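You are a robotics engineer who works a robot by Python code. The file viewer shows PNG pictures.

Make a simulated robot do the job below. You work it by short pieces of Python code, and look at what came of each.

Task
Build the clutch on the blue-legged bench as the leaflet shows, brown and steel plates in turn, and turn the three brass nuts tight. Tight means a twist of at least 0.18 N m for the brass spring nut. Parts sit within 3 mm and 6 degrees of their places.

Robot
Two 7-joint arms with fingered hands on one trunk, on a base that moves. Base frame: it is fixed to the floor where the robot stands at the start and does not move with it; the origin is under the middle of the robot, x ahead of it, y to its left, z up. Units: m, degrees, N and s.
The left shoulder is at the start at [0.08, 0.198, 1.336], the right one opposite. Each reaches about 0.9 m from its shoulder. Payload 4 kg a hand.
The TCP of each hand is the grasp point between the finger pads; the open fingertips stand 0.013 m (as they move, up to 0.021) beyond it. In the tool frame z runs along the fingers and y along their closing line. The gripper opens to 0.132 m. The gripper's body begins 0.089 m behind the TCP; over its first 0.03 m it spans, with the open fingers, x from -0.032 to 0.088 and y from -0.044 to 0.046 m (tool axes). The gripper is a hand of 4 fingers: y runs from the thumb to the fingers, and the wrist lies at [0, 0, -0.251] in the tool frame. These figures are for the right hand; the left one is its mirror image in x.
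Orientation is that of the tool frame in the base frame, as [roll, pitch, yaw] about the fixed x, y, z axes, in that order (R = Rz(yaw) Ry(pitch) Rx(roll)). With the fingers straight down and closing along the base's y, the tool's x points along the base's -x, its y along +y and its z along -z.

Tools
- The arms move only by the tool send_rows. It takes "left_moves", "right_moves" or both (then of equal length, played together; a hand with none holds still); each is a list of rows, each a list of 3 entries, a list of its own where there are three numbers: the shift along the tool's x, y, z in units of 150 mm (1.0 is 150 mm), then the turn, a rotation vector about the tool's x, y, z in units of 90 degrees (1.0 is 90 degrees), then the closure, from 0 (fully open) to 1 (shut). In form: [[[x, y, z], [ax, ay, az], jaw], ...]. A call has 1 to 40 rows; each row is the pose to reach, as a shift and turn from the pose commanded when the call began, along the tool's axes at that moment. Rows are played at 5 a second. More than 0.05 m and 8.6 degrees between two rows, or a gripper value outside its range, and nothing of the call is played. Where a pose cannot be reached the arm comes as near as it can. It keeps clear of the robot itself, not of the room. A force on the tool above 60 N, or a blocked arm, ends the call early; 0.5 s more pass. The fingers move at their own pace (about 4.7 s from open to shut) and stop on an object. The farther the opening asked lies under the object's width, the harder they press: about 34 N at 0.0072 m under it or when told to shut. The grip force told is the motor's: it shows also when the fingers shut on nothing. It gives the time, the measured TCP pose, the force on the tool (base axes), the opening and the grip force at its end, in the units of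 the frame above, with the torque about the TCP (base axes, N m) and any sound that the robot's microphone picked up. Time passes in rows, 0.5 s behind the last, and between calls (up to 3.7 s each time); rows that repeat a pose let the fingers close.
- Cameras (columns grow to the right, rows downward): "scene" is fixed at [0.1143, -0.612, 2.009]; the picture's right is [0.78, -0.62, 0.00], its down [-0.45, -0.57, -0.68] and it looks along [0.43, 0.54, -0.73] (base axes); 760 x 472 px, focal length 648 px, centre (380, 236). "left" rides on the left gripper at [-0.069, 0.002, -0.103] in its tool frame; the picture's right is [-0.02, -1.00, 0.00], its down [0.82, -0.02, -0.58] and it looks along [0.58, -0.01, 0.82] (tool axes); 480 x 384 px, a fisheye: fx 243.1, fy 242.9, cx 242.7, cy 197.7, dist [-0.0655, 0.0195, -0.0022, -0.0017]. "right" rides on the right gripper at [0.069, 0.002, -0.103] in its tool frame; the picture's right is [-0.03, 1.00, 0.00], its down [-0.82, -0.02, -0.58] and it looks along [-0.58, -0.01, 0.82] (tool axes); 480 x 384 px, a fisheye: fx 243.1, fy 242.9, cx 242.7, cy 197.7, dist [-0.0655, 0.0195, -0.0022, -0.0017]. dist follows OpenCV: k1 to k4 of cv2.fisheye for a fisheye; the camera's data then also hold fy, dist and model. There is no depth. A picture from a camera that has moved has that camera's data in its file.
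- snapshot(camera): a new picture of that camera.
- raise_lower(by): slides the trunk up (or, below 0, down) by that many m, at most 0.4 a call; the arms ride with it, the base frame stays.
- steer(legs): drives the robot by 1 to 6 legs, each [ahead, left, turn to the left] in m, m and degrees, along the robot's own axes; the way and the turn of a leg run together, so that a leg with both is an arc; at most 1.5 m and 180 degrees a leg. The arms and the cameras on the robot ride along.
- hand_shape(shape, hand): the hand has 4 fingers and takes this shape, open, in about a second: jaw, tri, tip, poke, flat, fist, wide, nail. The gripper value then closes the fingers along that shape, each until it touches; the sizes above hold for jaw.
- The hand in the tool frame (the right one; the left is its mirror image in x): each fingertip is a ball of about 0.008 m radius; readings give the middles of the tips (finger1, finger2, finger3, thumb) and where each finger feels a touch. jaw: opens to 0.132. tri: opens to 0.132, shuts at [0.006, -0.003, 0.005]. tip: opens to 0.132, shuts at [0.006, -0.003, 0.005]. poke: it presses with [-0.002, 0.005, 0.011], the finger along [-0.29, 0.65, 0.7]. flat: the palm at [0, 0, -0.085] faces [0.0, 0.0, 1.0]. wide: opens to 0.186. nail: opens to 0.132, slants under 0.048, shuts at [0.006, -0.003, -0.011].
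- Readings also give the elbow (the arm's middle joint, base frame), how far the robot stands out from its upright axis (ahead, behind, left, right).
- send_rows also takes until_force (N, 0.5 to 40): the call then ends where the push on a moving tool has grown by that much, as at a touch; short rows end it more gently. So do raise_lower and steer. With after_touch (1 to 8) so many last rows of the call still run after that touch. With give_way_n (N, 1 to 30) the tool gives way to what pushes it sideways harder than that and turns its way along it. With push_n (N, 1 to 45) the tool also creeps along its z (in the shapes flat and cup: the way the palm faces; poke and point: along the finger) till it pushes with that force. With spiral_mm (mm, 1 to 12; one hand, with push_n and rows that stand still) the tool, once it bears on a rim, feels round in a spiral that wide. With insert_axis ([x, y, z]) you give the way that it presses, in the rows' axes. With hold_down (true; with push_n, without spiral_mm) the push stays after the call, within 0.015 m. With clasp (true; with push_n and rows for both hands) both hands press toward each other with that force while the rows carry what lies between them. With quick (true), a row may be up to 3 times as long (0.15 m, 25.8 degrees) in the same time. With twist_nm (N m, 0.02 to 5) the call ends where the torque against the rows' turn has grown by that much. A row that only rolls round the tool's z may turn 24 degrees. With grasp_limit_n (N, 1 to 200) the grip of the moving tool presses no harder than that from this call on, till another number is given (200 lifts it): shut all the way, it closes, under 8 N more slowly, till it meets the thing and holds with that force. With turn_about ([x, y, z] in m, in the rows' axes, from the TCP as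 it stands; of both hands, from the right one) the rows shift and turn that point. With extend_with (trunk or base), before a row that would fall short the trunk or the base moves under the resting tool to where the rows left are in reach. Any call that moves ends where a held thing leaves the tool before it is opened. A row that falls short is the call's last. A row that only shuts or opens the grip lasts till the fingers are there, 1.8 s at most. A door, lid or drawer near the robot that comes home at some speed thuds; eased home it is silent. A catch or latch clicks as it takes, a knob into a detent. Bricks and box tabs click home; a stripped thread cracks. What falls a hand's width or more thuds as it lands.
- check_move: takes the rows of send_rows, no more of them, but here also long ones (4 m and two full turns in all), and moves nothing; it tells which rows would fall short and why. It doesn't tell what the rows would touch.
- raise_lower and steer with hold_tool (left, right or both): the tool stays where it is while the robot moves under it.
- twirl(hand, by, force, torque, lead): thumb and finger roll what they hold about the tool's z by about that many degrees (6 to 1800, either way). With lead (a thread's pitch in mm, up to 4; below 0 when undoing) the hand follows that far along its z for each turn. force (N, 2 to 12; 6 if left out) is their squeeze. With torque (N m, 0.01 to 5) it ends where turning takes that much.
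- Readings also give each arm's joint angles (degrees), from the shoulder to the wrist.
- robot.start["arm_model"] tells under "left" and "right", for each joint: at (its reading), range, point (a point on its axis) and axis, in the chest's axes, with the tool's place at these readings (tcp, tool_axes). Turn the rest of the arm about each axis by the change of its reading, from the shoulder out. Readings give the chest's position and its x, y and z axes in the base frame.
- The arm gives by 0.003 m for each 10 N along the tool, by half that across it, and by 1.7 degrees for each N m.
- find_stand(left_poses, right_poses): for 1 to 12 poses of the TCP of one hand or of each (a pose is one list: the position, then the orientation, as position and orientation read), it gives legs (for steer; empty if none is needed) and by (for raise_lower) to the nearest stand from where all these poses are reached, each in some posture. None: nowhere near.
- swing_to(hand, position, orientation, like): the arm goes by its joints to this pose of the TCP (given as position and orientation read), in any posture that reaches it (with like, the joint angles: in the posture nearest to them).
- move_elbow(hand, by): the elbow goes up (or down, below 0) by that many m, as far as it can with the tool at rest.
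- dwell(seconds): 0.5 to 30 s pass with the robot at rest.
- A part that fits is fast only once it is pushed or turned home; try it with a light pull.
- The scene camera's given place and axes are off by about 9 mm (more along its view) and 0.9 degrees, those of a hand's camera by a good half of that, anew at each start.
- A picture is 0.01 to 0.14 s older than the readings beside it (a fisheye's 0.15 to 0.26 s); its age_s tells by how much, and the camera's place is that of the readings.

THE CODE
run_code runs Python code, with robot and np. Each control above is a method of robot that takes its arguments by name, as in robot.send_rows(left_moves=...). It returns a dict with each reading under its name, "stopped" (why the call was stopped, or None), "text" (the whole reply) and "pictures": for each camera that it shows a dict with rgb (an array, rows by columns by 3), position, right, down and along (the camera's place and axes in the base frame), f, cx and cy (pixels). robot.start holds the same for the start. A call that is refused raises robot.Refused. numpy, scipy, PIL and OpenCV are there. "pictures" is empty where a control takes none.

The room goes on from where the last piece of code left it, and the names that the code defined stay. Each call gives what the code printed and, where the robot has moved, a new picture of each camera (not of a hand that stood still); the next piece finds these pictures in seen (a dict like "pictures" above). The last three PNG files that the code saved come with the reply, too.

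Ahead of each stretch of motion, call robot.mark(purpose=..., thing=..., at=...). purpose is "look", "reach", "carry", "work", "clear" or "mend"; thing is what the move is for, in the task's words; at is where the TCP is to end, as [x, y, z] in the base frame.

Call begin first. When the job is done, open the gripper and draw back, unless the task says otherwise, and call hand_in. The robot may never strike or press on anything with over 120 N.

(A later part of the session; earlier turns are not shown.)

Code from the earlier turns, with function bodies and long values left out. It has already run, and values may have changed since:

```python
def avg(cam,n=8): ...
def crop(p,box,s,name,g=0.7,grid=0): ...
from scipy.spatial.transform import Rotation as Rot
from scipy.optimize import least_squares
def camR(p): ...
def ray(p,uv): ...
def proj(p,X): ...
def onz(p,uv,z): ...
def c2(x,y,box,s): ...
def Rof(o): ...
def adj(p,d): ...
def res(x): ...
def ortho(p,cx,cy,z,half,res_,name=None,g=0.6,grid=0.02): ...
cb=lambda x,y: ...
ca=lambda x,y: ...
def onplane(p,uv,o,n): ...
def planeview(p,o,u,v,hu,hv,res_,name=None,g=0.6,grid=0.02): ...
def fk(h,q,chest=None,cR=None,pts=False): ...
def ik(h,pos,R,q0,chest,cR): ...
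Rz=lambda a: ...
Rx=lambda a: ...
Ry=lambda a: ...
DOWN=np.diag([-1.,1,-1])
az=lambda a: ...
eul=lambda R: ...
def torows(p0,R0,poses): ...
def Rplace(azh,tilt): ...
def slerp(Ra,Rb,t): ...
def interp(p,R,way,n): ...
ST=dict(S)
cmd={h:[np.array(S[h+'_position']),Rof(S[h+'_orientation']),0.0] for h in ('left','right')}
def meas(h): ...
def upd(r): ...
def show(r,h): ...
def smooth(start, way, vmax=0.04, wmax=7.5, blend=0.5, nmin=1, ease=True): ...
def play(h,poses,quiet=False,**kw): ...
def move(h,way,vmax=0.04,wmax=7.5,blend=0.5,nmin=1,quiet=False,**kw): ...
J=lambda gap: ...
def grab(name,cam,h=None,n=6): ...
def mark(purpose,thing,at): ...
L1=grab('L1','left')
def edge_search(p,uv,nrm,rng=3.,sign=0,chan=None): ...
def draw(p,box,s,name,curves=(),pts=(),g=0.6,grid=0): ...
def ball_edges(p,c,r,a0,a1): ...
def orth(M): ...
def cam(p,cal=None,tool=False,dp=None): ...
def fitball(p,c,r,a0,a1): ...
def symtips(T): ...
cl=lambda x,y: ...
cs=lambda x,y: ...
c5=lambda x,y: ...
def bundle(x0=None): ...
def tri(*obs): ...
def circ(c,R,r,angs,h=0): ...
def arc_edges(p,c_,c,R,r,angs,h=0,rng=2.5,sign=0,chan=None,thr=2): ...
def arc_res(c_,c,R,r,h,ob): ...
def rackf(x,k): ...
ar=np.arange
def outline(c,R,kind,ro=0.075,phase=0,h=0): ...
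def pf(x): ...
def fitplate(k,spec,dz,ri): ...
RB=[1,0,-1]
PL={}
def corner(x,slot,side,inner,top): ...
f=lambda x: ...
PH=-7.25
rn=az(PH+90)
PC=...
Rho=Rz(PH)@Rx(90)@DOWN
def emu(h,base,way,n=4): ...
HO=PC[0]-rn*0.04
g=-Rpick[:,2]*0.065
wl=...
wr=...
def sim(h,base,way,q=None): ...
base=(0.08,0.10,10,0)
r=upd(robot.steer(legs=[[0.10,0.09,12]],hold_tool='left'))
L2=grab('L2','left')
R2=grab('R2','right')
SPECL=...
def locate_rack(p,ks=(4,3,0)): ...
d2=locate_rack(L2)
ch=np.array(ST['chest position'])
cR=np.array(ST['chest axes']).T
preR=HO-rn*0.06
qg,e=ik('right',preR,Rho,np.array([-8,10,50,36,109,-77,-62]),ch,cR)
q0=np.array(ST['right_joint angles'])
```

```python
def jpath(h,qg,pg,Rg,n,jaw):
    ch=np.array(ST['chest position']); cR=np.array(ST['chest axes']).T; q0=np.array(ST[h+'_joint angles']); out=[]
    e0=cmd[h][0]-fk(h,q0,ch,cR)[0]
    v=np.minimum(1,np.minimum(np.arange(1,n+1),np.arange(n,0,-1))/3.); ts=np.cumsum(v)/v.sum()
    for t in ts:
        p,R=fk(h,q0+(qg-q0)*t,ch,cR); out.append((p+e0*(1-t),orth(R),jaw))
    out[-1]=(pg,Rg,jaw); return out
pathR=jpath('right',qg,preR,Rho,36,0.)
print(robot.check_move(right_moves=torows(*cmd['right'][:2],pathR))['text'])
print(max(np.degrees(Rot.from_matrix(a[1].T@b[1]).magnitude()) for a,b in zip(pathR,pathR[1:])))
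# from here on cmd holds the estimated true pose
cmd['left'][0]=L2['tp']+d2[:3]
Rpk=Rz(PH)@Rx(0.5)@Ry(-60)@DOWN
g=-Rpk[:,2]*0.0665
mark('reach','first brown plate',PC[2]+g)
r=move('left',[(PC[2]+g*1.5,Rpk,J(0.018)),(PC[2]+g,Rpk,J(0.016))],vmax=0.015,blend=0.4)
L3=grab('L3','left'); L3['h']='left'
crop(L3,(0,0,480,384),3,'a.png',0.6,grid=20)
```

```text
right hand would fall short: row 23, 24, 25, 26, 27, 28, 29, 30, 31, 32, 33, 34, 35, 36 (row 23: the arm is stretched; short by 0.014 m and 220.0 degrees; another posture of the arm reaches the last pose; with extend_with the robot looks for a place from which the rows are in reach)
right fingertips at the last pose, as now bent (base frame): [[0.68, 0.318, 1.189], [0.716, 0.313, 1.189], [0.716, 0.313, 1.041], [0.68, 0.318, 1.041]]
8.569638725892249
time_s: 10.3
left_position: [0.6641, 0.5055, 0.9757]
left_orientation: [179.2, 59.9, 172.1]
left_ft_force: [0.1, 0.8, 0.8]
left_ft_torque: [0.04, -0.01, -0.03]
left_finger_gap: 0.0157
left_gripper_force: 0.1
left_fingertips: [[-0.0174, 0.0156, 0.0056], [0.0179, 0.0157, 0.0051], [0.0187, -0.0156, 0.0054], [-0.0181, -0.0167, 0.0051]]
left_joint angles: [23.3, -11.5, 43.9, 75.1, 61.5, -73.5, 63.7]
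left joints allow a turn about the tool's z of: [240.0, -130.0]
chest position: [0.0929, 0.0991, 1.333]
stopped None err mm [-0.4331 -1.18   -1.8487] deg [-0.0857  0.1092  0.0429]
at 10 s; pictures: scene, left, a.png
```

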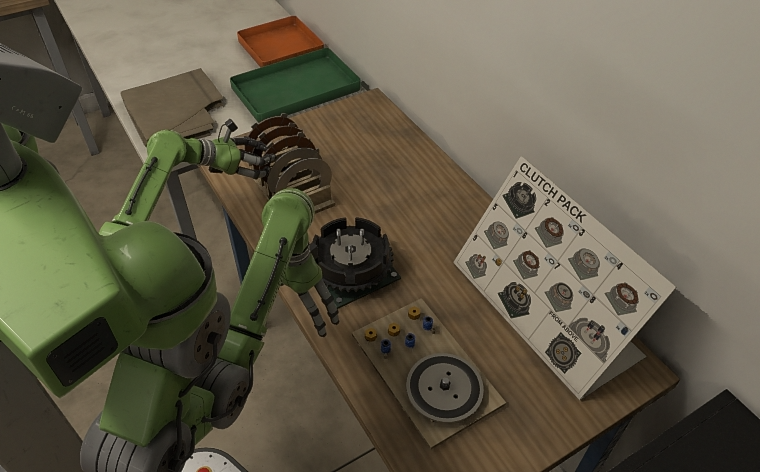

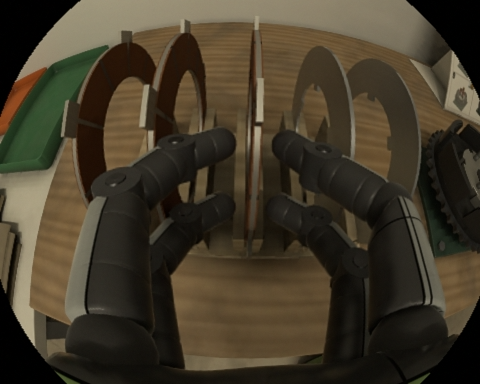

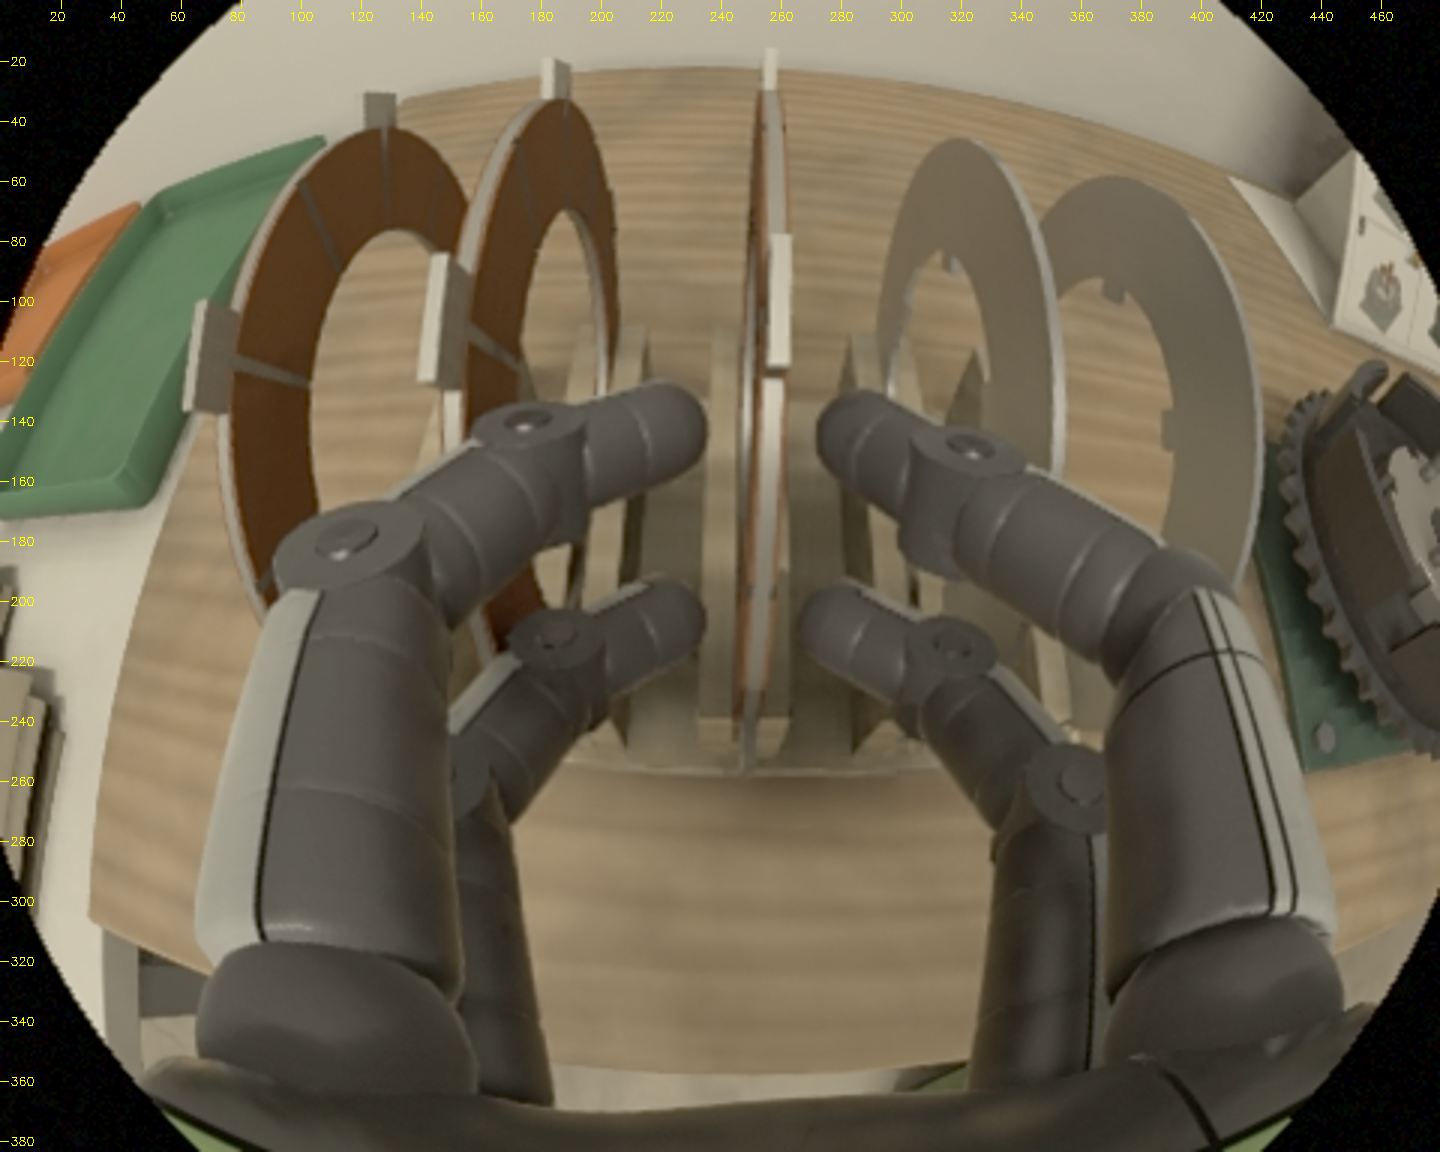

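```python
d3=locate_rack(L3,(4,3))
gp=cmd['left'][0]-rn*0.0007
r=play('left',[(gp,Rpk,J(0.008)),(gp,Rpk,1.0)],grasp_limit_n=25)
L4=grab('L4','left'); L4['h']='left'
crop(L4,(120,0,380,280),4,'a.png',0.6,grid=20)
```

```text
offset mm [1.3081 1.7229 1.4708] deg [-0.0326  0.0049 -0.1427] 0.2912817921444215
time_s: 11.7
left_position: [0.6642, 0.5059, 0.9768]
left_orientation: [179.2, 59.9, 172.1]
left_ft_force: [0.2, -0.3, -0.1]
left_ft_torque: [0.0, -0.01, -0.02]
left_finger_gap: 0.0086
left_gripper_force: 25.1
left_fingertips: [[-0.0173, 0.0058, 0.0019], [0.0176, 0.0062, 0.0031], [0.0179, -0.0062, 0.0029], [-0.0181, -0.0082, 0.0029]]
left_touch: [[-0.018, 0.0011, 0.0017], [0.0179, 0.0015, 0.0033], [0.0176, -0.0026, 0.0031], [-0.0172, -0.0033, 0.0035]]
left_joint angles: [23.4, -11.7, 43.9, 75.2, 61.6, -73.5, 63.6]
left joints allow a turn about the tool's z of: [240.0, -130.0]
chest position: [0.0932, 0.0992, 1.333]
stopped None err mm [-0.2448 -0.0856 -0.7487] deg [-0.0857  0.1092  0.0429]
at 12 s; pictures: scene, left, a.png
```

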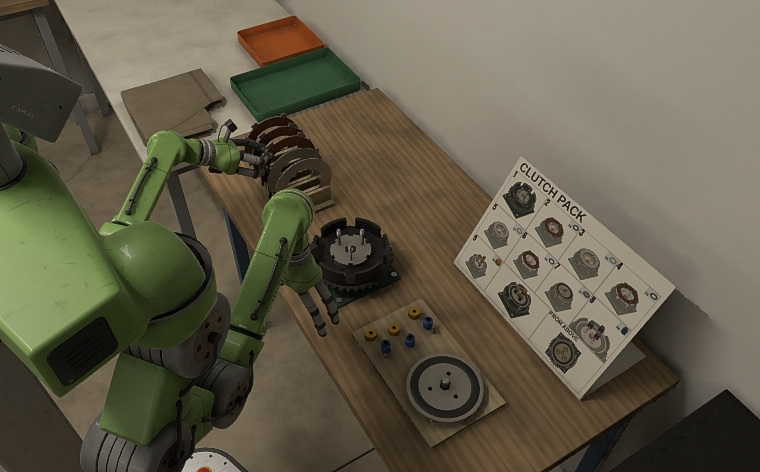

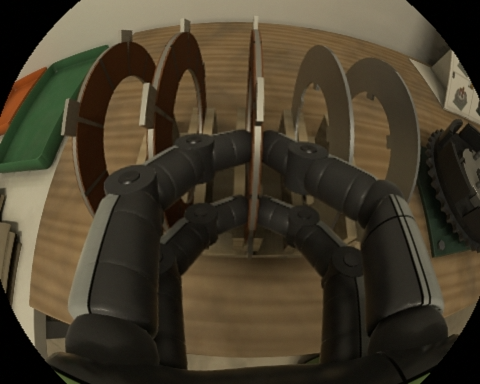

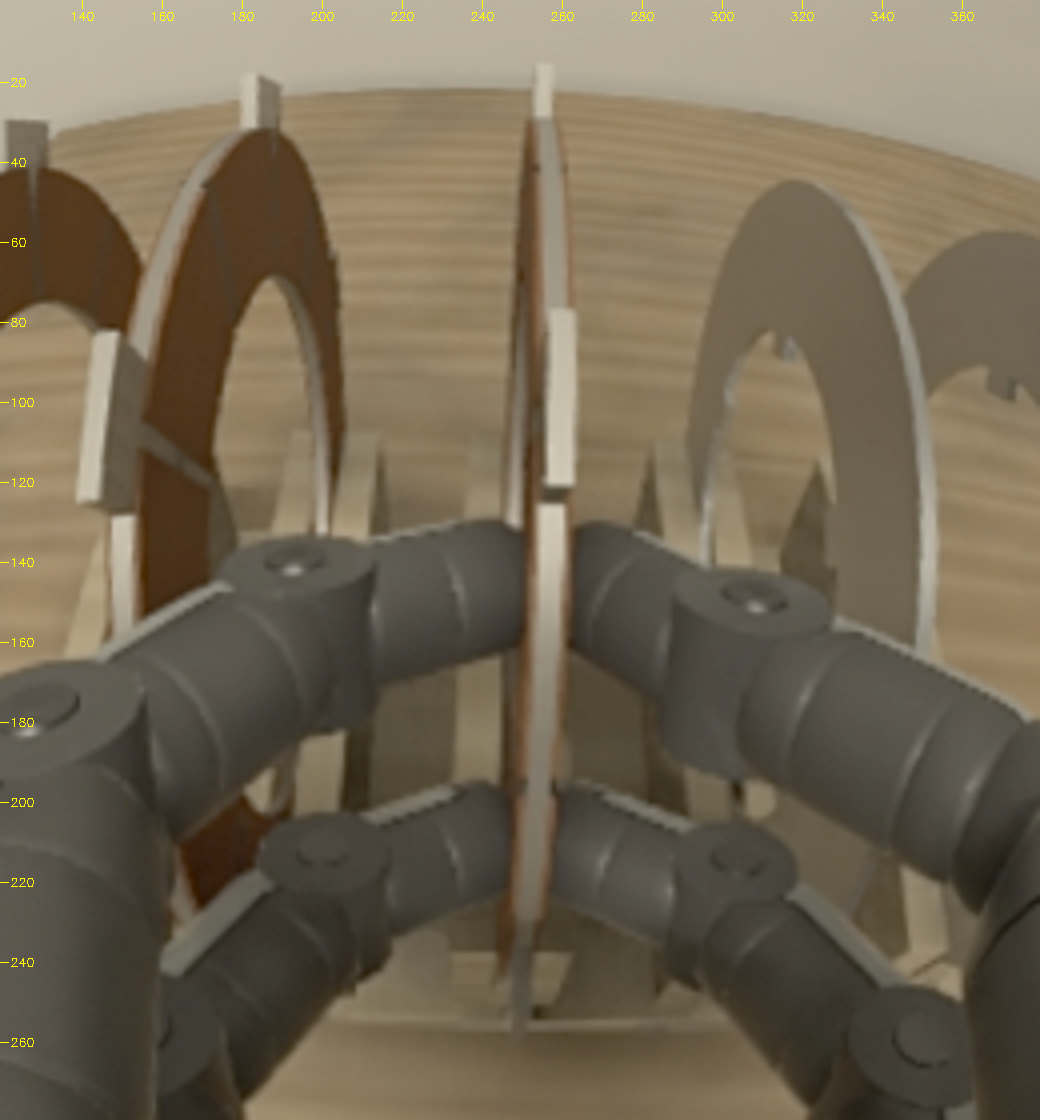

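```python
pm,Rm=fk('right',q0+(qg-q0)*0.42,ch,cR); Rm=orth(Rz(8)@Rm); pm=np.array([0.745,0.075,1.125])
qm,e=ik('right',pm,Rm,q0+(qg-q0)*0.42,ch,cR); print(qm,e)
for t in np.linspace(0,1,9):
    p,R=fk('right',qm+(qg-qm)*t,ch,cR); u=(preR-pm)/np.linalg.norm(preR-pm); print(p,R[:,2],np.linalg.norm(np.cross(p-pm,u)).round(3))
p0,R0,_=cmd['right']
way=[(p0+(pm-p0)*0.4+[0,0,0.0],slerp(R0,Rm,0.4),0.),(pm,Rm,0.)]
ps=smooth(tuple(cmd['right']),way); print(len(ps),robot.check_move(right_moves=torows(p0,R0,ps))['text'])
print([round(float((np.array(ST['right_fingertips'])@R.T+p)[:,2].min()),3) for p,R,j in ps])
```

```text
[-21.9346 -33.0766  79.7164  64.4019 106.5259  63.9518  -5.8234] 0.0015591276940983125
[0.745 0.075 1.125] [ 0.9616 -0.17   -0.2155] 0.0
[0.7743 0.1047 1.1593] [ 0.9986 -0.041  -0.0335] 0.049
[0.7914 0.1422 1.1868] [0.9854 0.1238 0.1175] 0.087
[0.7964 0.1841 1.2042] [0.9237 0.3102 0.225 ] 0.11
[0.7906 0.2259 1.2097] [0.8182 0.5016 0.2809] 0.117
[0.7755 0.2633 1.2024] [0.676  0.6808 0.2822] 0.108
[0.7532 0.2922 1.183 ] [0.506  0.8311 0.2309] 0.084
[0.7262 0.309  1.153 ] [0.3189 0.9384 0.1334] 0.047
[0.6974 0.3109 1.115 ] [ 0.1262  0.992  -0.    ] 0.0
19 every row is in reach
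right fingertips at the last pose, as now bent (base frame): [[0.729, 0.014, 1.081], [0.729, 0.042, 1.058], [0.77, 0.133, 1.167], [0.77, 0.106, 1.19]]
[0.983, 0.984, 0.985, 0.987, 0.989, 0.991, 0.993, 0.995, 0.998, 1.002, 1.006, 1.011, 1.017, 1.023, 1.031, 1.039, 1.048, 1.055, 1.057]
at 12 s; pictures: scene
```

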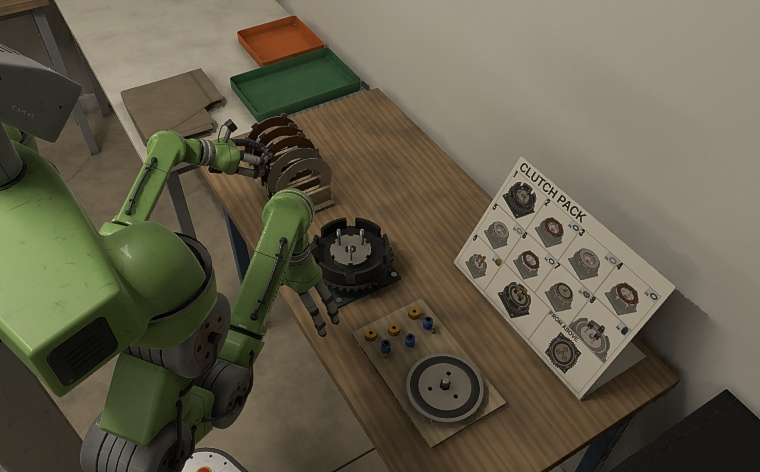

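```python
def plan(h,way,**k): return smooth(tuple(cmd[h]),[(np.array(p,float),R,j) for p,R,j in way],**k)
def play2(PL_,PR_,quiet=False,**kw):
    n=max(len(PL_),len(PR_)); PL_=PL_+[PL_[-1]]*(n-len(PL_)); PR_=PR_+[PR_[-1]]*(n-len(PR_)); assert n<=40,n
    a=dict(left_moves=torows(*cmd['left'][:2],PL_),right_moves=torows(*cmd['right'][:2],PR_))
    c=robot.check_move(**a)
    if 'every row' not in c['text']: raise RuntimeError(c['text'])
    r=upd(robot.send_rows(**a,**kw))
    for h,P in (('left',PL_),('right',PR_)):
        cmd[h]=[*meas(h),P[-1][2]] if r['stopped'] else [np.array(P[-1][0]),P[-1][1],P[-1][2]]
        p,R=meas(h); print(h,'err mm',(p-P[-1][0])*1000,'deg',Rot.from_matrix(R@P[-1][1].T).as_rotvec(degrees=True))
    if not quiet: print('\n'.join(l for l in r['text'].split('\n') if not any(k in l for k in('trunk travel','robot x','stands out','chest axes','_elbow','joints allow'))))
    print('stopped',r['stopped']); return r
up=cmd['left'][0].copy(); up[2]=HO[2]+g[2]
mark('carry','first brown plate',HO+g)
r=play2(plan('left',[(up,Rpk,1.0)],vmax=0.015,blend=1.0,nmin=19),ps)
```

```text
left err mm [  -2.1448    0.2144 -160.7487] deg [-0.0858  0.1092  0.1429]
right err mm [-242.1    0.5 -127.7] deg [ 73.2583  34.7581 -81.6504]
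time_s: 13.5
left_position: [0.6623, 0.5062, 0.9875]
left_orientation: [179.2, 59.9, 172.2]
left_ft_force: [0.0, -0.5, -0.8]
left_ft_torque: [0.02, 0.05, 0.0]
left_finger_gap: 0.0087
left_gripper_force: 25.0
left_shape: jaw
left_fingertips: [[-0.0173, 0.0058, 0.0019], [0.0176, 0.0062, 0.0031], [0.0179, -0.0062, 0.0029], [-0.0181, -0.0082, 0.0029]]
left_touch: [[-0.0183, 0.0004, 0.0011], [0.0182, 0.0009, 0.0031], [0.0183, -0.0036, 0.0028], [-0.0178, -0.0021, 0.0029]]
left_joint angles: [23.4, -12.1, 45.4, 76.0, 61.5, -75.4, 65.6]
right_position: [0.5029, 0.0755, 0.9973]
right_orientation: [-172.4, 1.6, -160.0]
right_ft_force: [-0.1, 0.0, -0.1]
right_ft_torque: [-0.03, 0.0, 0.01]
right_finger_gap: 0.1318
right_gripper_force: 0.0
right_shape: jaw
right_fingertips: [[0.0178, 0.074, 0.0054], [-0.0179, 0.0744, 0.0056], [-0.0179, -0.0733, 0.0054], [0.0184, -0.0736, 0.0051]]
right_joint angles: [-22.1, -43.4, 96.2, 64.8, 98.9, 161.8, 27.9]
right hand out of reach, approached as far as the arm can: row 3 (row 3: joint 3, 6 at its end (1 is at the shoulder); short by 0.01 m and 4.0 degrees)
chest position: [0.0932, 0.0993, 1.333]
stopped None
at 14 s; pictures: scene, right, left
```

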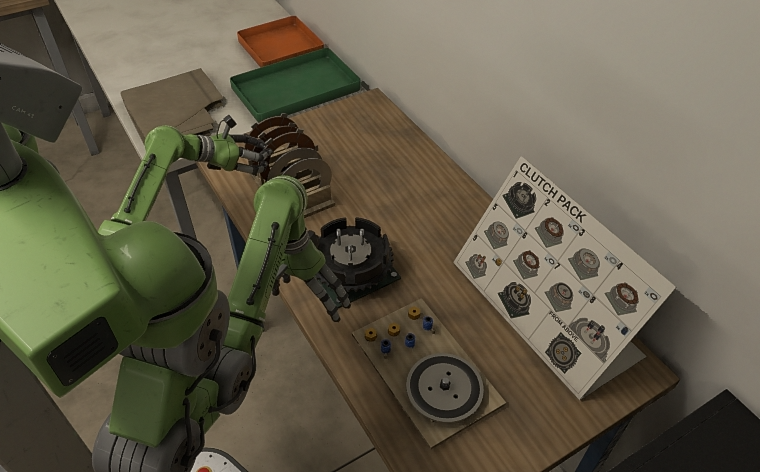

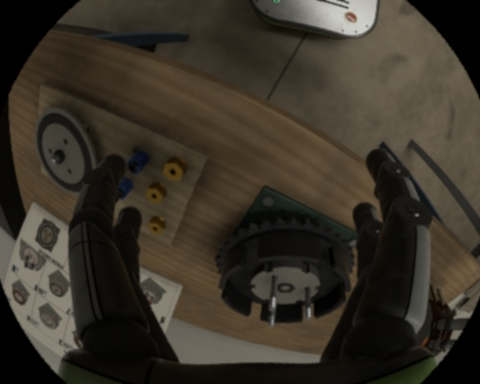

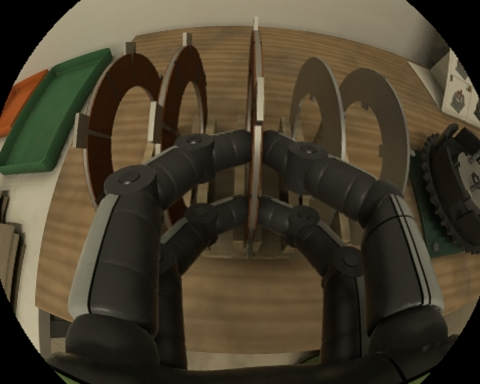

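```python
lp=smooth((gp,Rpk,1.0),[(up,Rpk,1.0)],vmax=0.015,blend=1.0,nmin=19); print([p for p,R,j in lp[:5]])
cmd['left']=[lp[2][0],Rpk,1.0]; cmd['right']=[*meas('right'),0.0]
R3=grab('R3','right'); R3['h']='right'
def short(r): return r['stopped'] or 'out of reach' in r['text']
def play(h,poses,quiet=False,**kw):
    p0,R0,_=cmd[h]
    r=upd(robot.send_rows(**{h+'_moves':torows(p0,R0,poses)},**kw))
    if short(r) or 'push_n' in kw or 'give_way_n' in kw: cmd[h]=[*meas(h),poses[-1][2]]
    else: cmd[h]=[np.array(poses[-1][0]),poses[-1][1],poses[-1][2]]
    if not quiet or short(r):
        show(r,h); p,R=meas(h); print('stopped',r['stopped'],'err mm',(p-poses[-1][0])*1000,'deg',Rot.from_matrix(R@poses[-1][1].T).as_rotvec(degrees=True))
    if 'out of reach' in r['text']: raise RuntimeError('short')
    return r
def play2(PL_,PR_,quiet=False,**kw):
    n=max(len(PL_),len(PR_)); PL_=PL_+[PL_[-1]]*(n-len(PL_)); PR_=PR_+[PR_[-1]]*(n-len(PR_)); assert n<=40,n
    a=dict(left_moves=torows(*cmd['left'][:2],PL_),right_moves=torows(*cmd['right'][:2],PR_))
    c=robot.check_move(**a)
    if 'every row' not in c['text']: raise RuntimeError(c['text'])
    r=upd(robot.send_rows(**a,**kw))
    for h,P in (('left',PL_),('right',PR_)):
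        cmd[h]=[*meas(h),P[-1][2]] if short(r) else [np.array(P[-1][0]),P[-1][1],P[-1][2]]
        p,R=meas(h); print(h,'err mm',(p-P[-1][0])*1000,'deg',Rot.from_matrix(R@P[-1][1].T).as_rotvec(degrees=True))
    if not quiet or short(r): print('\n'.join(l for l in r['text'].split('\n') if not any(k in l for k in('trunk travel','robot x','stands out','chest axes','_elbow','joints allow'))))
    if short(r): raise RuntimeError('short/stopped %s'%r['stopped'])
    return r
q0=np.array(ST['right_joint angles']); a=meas('right')[0]
for qq,pp in ((qm,pm),(qg,preR)):
  for t in np.linspace(0,1,9):
    p,R=fk('right',q0+(qq-q0)*t,ch,cR); u=(pp-a)/np.linalg.norm(pp-a); print(p,R[:,2],np.linalg.norm(np.cross(p-a,u)).round(3),(np.array(ST['right_fingertips'])@R.T+p)[:,2].min().round(3))
```

```text
[array([0.6644, 0.506 , 0.9788]), array([0.6644, 0.506 , 0.9826]), array([0.6644, 0.506 , 0.9887]), array([0.6644, 0.506 , 0.9973]), array([0.6644, 0.506 , 1.0083])]
[0.5001 0.0753 0.9987] [ 0.0739 -0.1146 -0.9907] 0.003 0.983
[0.5337 0.0501 0.9988] [ 0.1964 -0.222  -0.9551] 0.028 0.971
[0.5693 0.0311 1.0053] [ 0.3271 -0.3045 -0.8946] 0.05 0.967
[0.6056 0.0193 1.0174] [ 0.4604 -0.3583 -0.8122] 0.064 0.969
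[0.641  0.0153 1.0341] [ 0.5901 -0.3813 -0.7116] 0.068 0.976
[0.6739 0.0192 1.0543] [ 0.7105 -0.3726 -0.597 ] 0.063 0.99
[0.7031 0.0308 1.0771] [ 0.8159 -0.3329 -0.4729] 0.05 1.008
[0.7271 0.0497 1.101 ] [ 0.901  -0.2642 -0.3441] 0.028 1.031
[0.745 0.075 1.125] [ 0.9616 -0.17   -0.2155] 0.0 1.057
[0.5001 0.0753 0.9987] [ 0.0739 -0.1146 -0.9907] 0.003 0.983
[0.5976 0.0116 1.0122] [ 0.3751 -0.3659 -0.8517] 0.114 0.968
[ 0.6935 -0.0134  1.0584] [ 0.6671 -0.4586 -0.587 ] 0.207 0.993
[0.7724 0.0061 1.1191] [ 0.8892 -0.3693 -0.2702] 0.262 1.052
[0.8219 0.0642 1.1741] [ 0.9926 -0.1207  0.0186] 0.27 1.126
[0.8351 0.1452 1.2068] [0.9509 0.2249 0.2126] 0.234 1.187
[0.8124 0.2273 1.2074] [0.767  0.5811 0.2723] 0.164 1.155
[0.7619 0.2883 1.1745] [0.473  0.8598 0.1926] 0.08 1.103
[0.6974 0.3109 1.115 ] [ 0.1262  0.992  -0.    ] 0.0 1.041
at 14 s; pictures: none, as the robot has not moved
```

```python
mark('carry','first brown plate',up)
r=move('left',[(up,Rpk,1.0)],vmax=0.022,blend=0.6)
mark('reach','first brown plate',preR)
r=upd(robot.swing_to(hand='right',position=list(map(float,pm)),orientation=list(map(float,eul(Rm))),like=list(map(float,qm)))); show(r,'right')
if not r['stopped']:
    r=upd(robot.swing_to(hand='right',position=list(map(float,preR)),orientation=list(map(float,eul(Rho))),like=list(map(float,qg)))); show(r,'right')
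cmd['right']=[*meas('right'),0.0]
```

```text
time_s: 15.9
left_position: [0.6652, 0.5058, 1.1472]
left_orientation: [179.3, 59.9, 172.1]
left_ft_force: [-0.5, -0.7, -1.1]
left_ft_torque: [0.0, 0.11, 0.01]
left_finger_gap: 0.0087
left_gripper_force: 25.8
left_fingertips: [[-0.0173, 0.0058, 0.0019], [0.0176, 0.0062, 0.0031], [0.0179, -0.0062, 0.0029], [-0.0181, -0.0082, 0.0029]]
left_touch: [[-0.0175, 0.0014, 0.0023], [0.0173, 0.0003, 0.0029], [0.0178, -0.0029, 0.0035], [-0.0183, -0.0032, 0.0027]]
left_joint angles: [23.2, -8.2, 63.7, 75.7, 65.5, -97.3, 88.5]
left joints allow a turn about the tool's z of: [270.0, -90.0]
chest position: [0.0934, 0.0995, 1.333]
stopped None err mm [ 0.7552 -0.1856 -1.0487] deg [-0.1353  0.1162 -0.0437]
time_s: 18.4
right_position: [0.7447, 0.0764, 1.125]
right_orientation: [-106.5, -39.9, -89.5]
right_ft_force: [0.7, -0.5, -0.2]
right_ft_torque: [-0.01, 0.01, 0.05]
right_finger_gap: 0.1319
right_gripper_force: 0.0
right_fingertips: [[0.0178, 0.074, 0.0054], [-0.0179, 0.0744, 0.0056], [-0.0179, -0.0733, 0.0054], [0.0184, -0.0736, 0.0051]]
right_joint angles: [-22.2, -32.9, 78.9, 66.0, 106.4, 65.0, -6.8]
chest position: [0.0939, 0.0996, 1.3318]
time_s: 21.8
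right_position: [0.6977, 0.3101, 1.1144]
right_orientation: [90.0, 0.1, 172.9]
right_ft_force: [-0.4, -1.1, 0.6]
right_ft_torque: [0.03, -0.01, -0.01]
right_finger_gap: 0.1319
right_gripper_force: 0.1
right_fingertips: [[0.0178, 0.074, 0.0054], [-0.0179, 0.0744, 0.0056], [-0.0179, -0.0733, 0.0054], [0.0184, -0.0736, 0.0051]]
right_joint angles: [-5.1, 1.9, 55.7, 41.8, 108.0, -78.1, -58.0]
chest position: [0.0939, 0.0995, 1.3288]
at 22 s; pictures: scene, right, left
```

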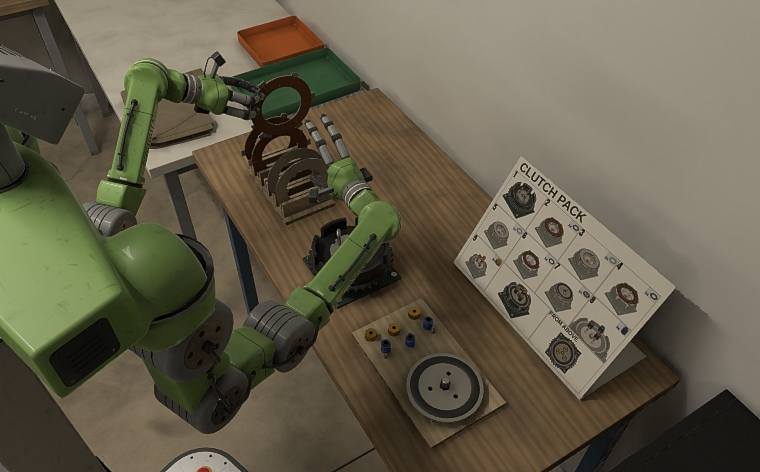

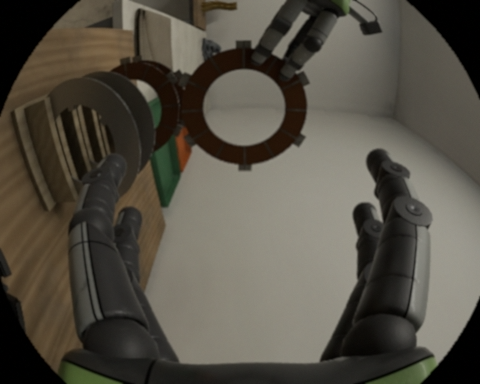

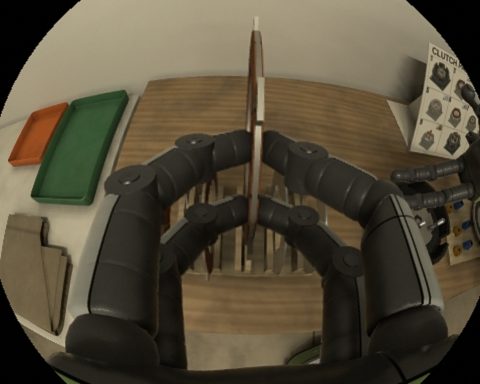

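```python
R4=grab('R4','right'); R4['h']='right'; L5=grab('L5','left'); L5['h']='left'; s4=grab('s4','scene','right')
mark('carry','first brown plate',HO+g)
r=upd(robot.hand_shape(shape='wide',hand='right')); show(r,'right')
JW=lambda gap:1-gap/0.186
r=play2(plan('left',[(HO+g,Rpk,1.0)],vmax=0.025,blend=0.7),plan('right',[(HO-rn*0.025,Rho,JW(0.168))],nmin=8))
R5=grab('R5','right'); R5['h']='right'; L6=grab('L6','left'); L6['h']='left'; s5=grab('s5','scene','right')
crop(R5,(0,0,480,384),3,'a.png',0.6,grid=20);crop(L6,(0,0,480,384),3,'b.png',0.6,grid=20);crop(s5,(220,70,380,230),7,'c.png',0.6,grid=20)
```

```text
time_s: 22.7
right_position: [0.6977, 0.3101, 1.1144]
right_orientation: [90.0, 0.0, 172.9]
right_ft_force: [0.0, 0.8, -0.8]
right_ft_torque: [0.02, 0.03, 0.01]
right_finger_gap: 0.1858
right_gripper_force: 0.1
right_fingertips: [[0.0173, 0.1019, -0.012], [-0.0176, 0.1015, -0.0115], [-0.0184, -0.1033, -0.0117], [0.0177, -0.0999, -0.0144]]
right_joint angles: [-5.1, 2.0, 55.6, 41.8, 108.0, -78.1, -57.9]
chest position: [0.0938, 0.0993, 1.3289]
left err mm [-0.9852  2.0001 -0.3487] deg [-0.0361  0.1023  0.0295]
right err mm [0.4029 1.3803 1.1   ] deg [ 0.0992 -0.0125  0.15  ]
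time_s: 24.9
left_position: [0.6468, 0.3794, 1.1479]
left_orientation: [179.1, 59.9, 172.0]
left_ft_force: [-0.7, -0.7, -0.6]
left_ft_torque: [0.03, 0.07, 0.0]
left_finger_gap: 0.0087
left_gripper_force: 25.1
left_shape: jaw
left_fingertips: [[-0.0173, 0.0058, 0.0019], [0.0176, 0.0062, 0.0031], [0.0173, -0.0069, 0.0016], [-0.0181, -0.0082, 0.0029]]
left_touch: [[-0.0181, 0.0011, 0.0016], [0.0181, 0.0011, 0.0033], [0.018, -0.0032, 0.0022], [-0.0184, -0.0031, 0.0028]]
left_joint angles: [5.8, -24.1, 69.0, 91.0, 50.0, -94.5, 100.7]
right_position: [0.7022, 0.347, 1.1161]
right_orientation: [89.9, 0.0, 172.9]
right_ft_force: [0.4, 0.0, 1.1]
right_ft_torque: [0.01, 0.0, 0.02]
right_finger_gap: 0.1661
right_gripper_force: 0.0
right_shape: wide
right_fingertips: [[0.0178, 0.0926, -0.0067], [-0.018, 0.092, -0.0067], [-0.018, -0.0918, -0.0072], [0.0182, -0.0934, -0.0067]]
right_joint angles: [-9.0, 6.6, 52.6, 39.4, 106.0, -73.2, -60.1]
chest position: [0.0936, 0.099, 1.3289]
at 25 s; pictures: scene, right, left, a.png, b.png, c.png
```

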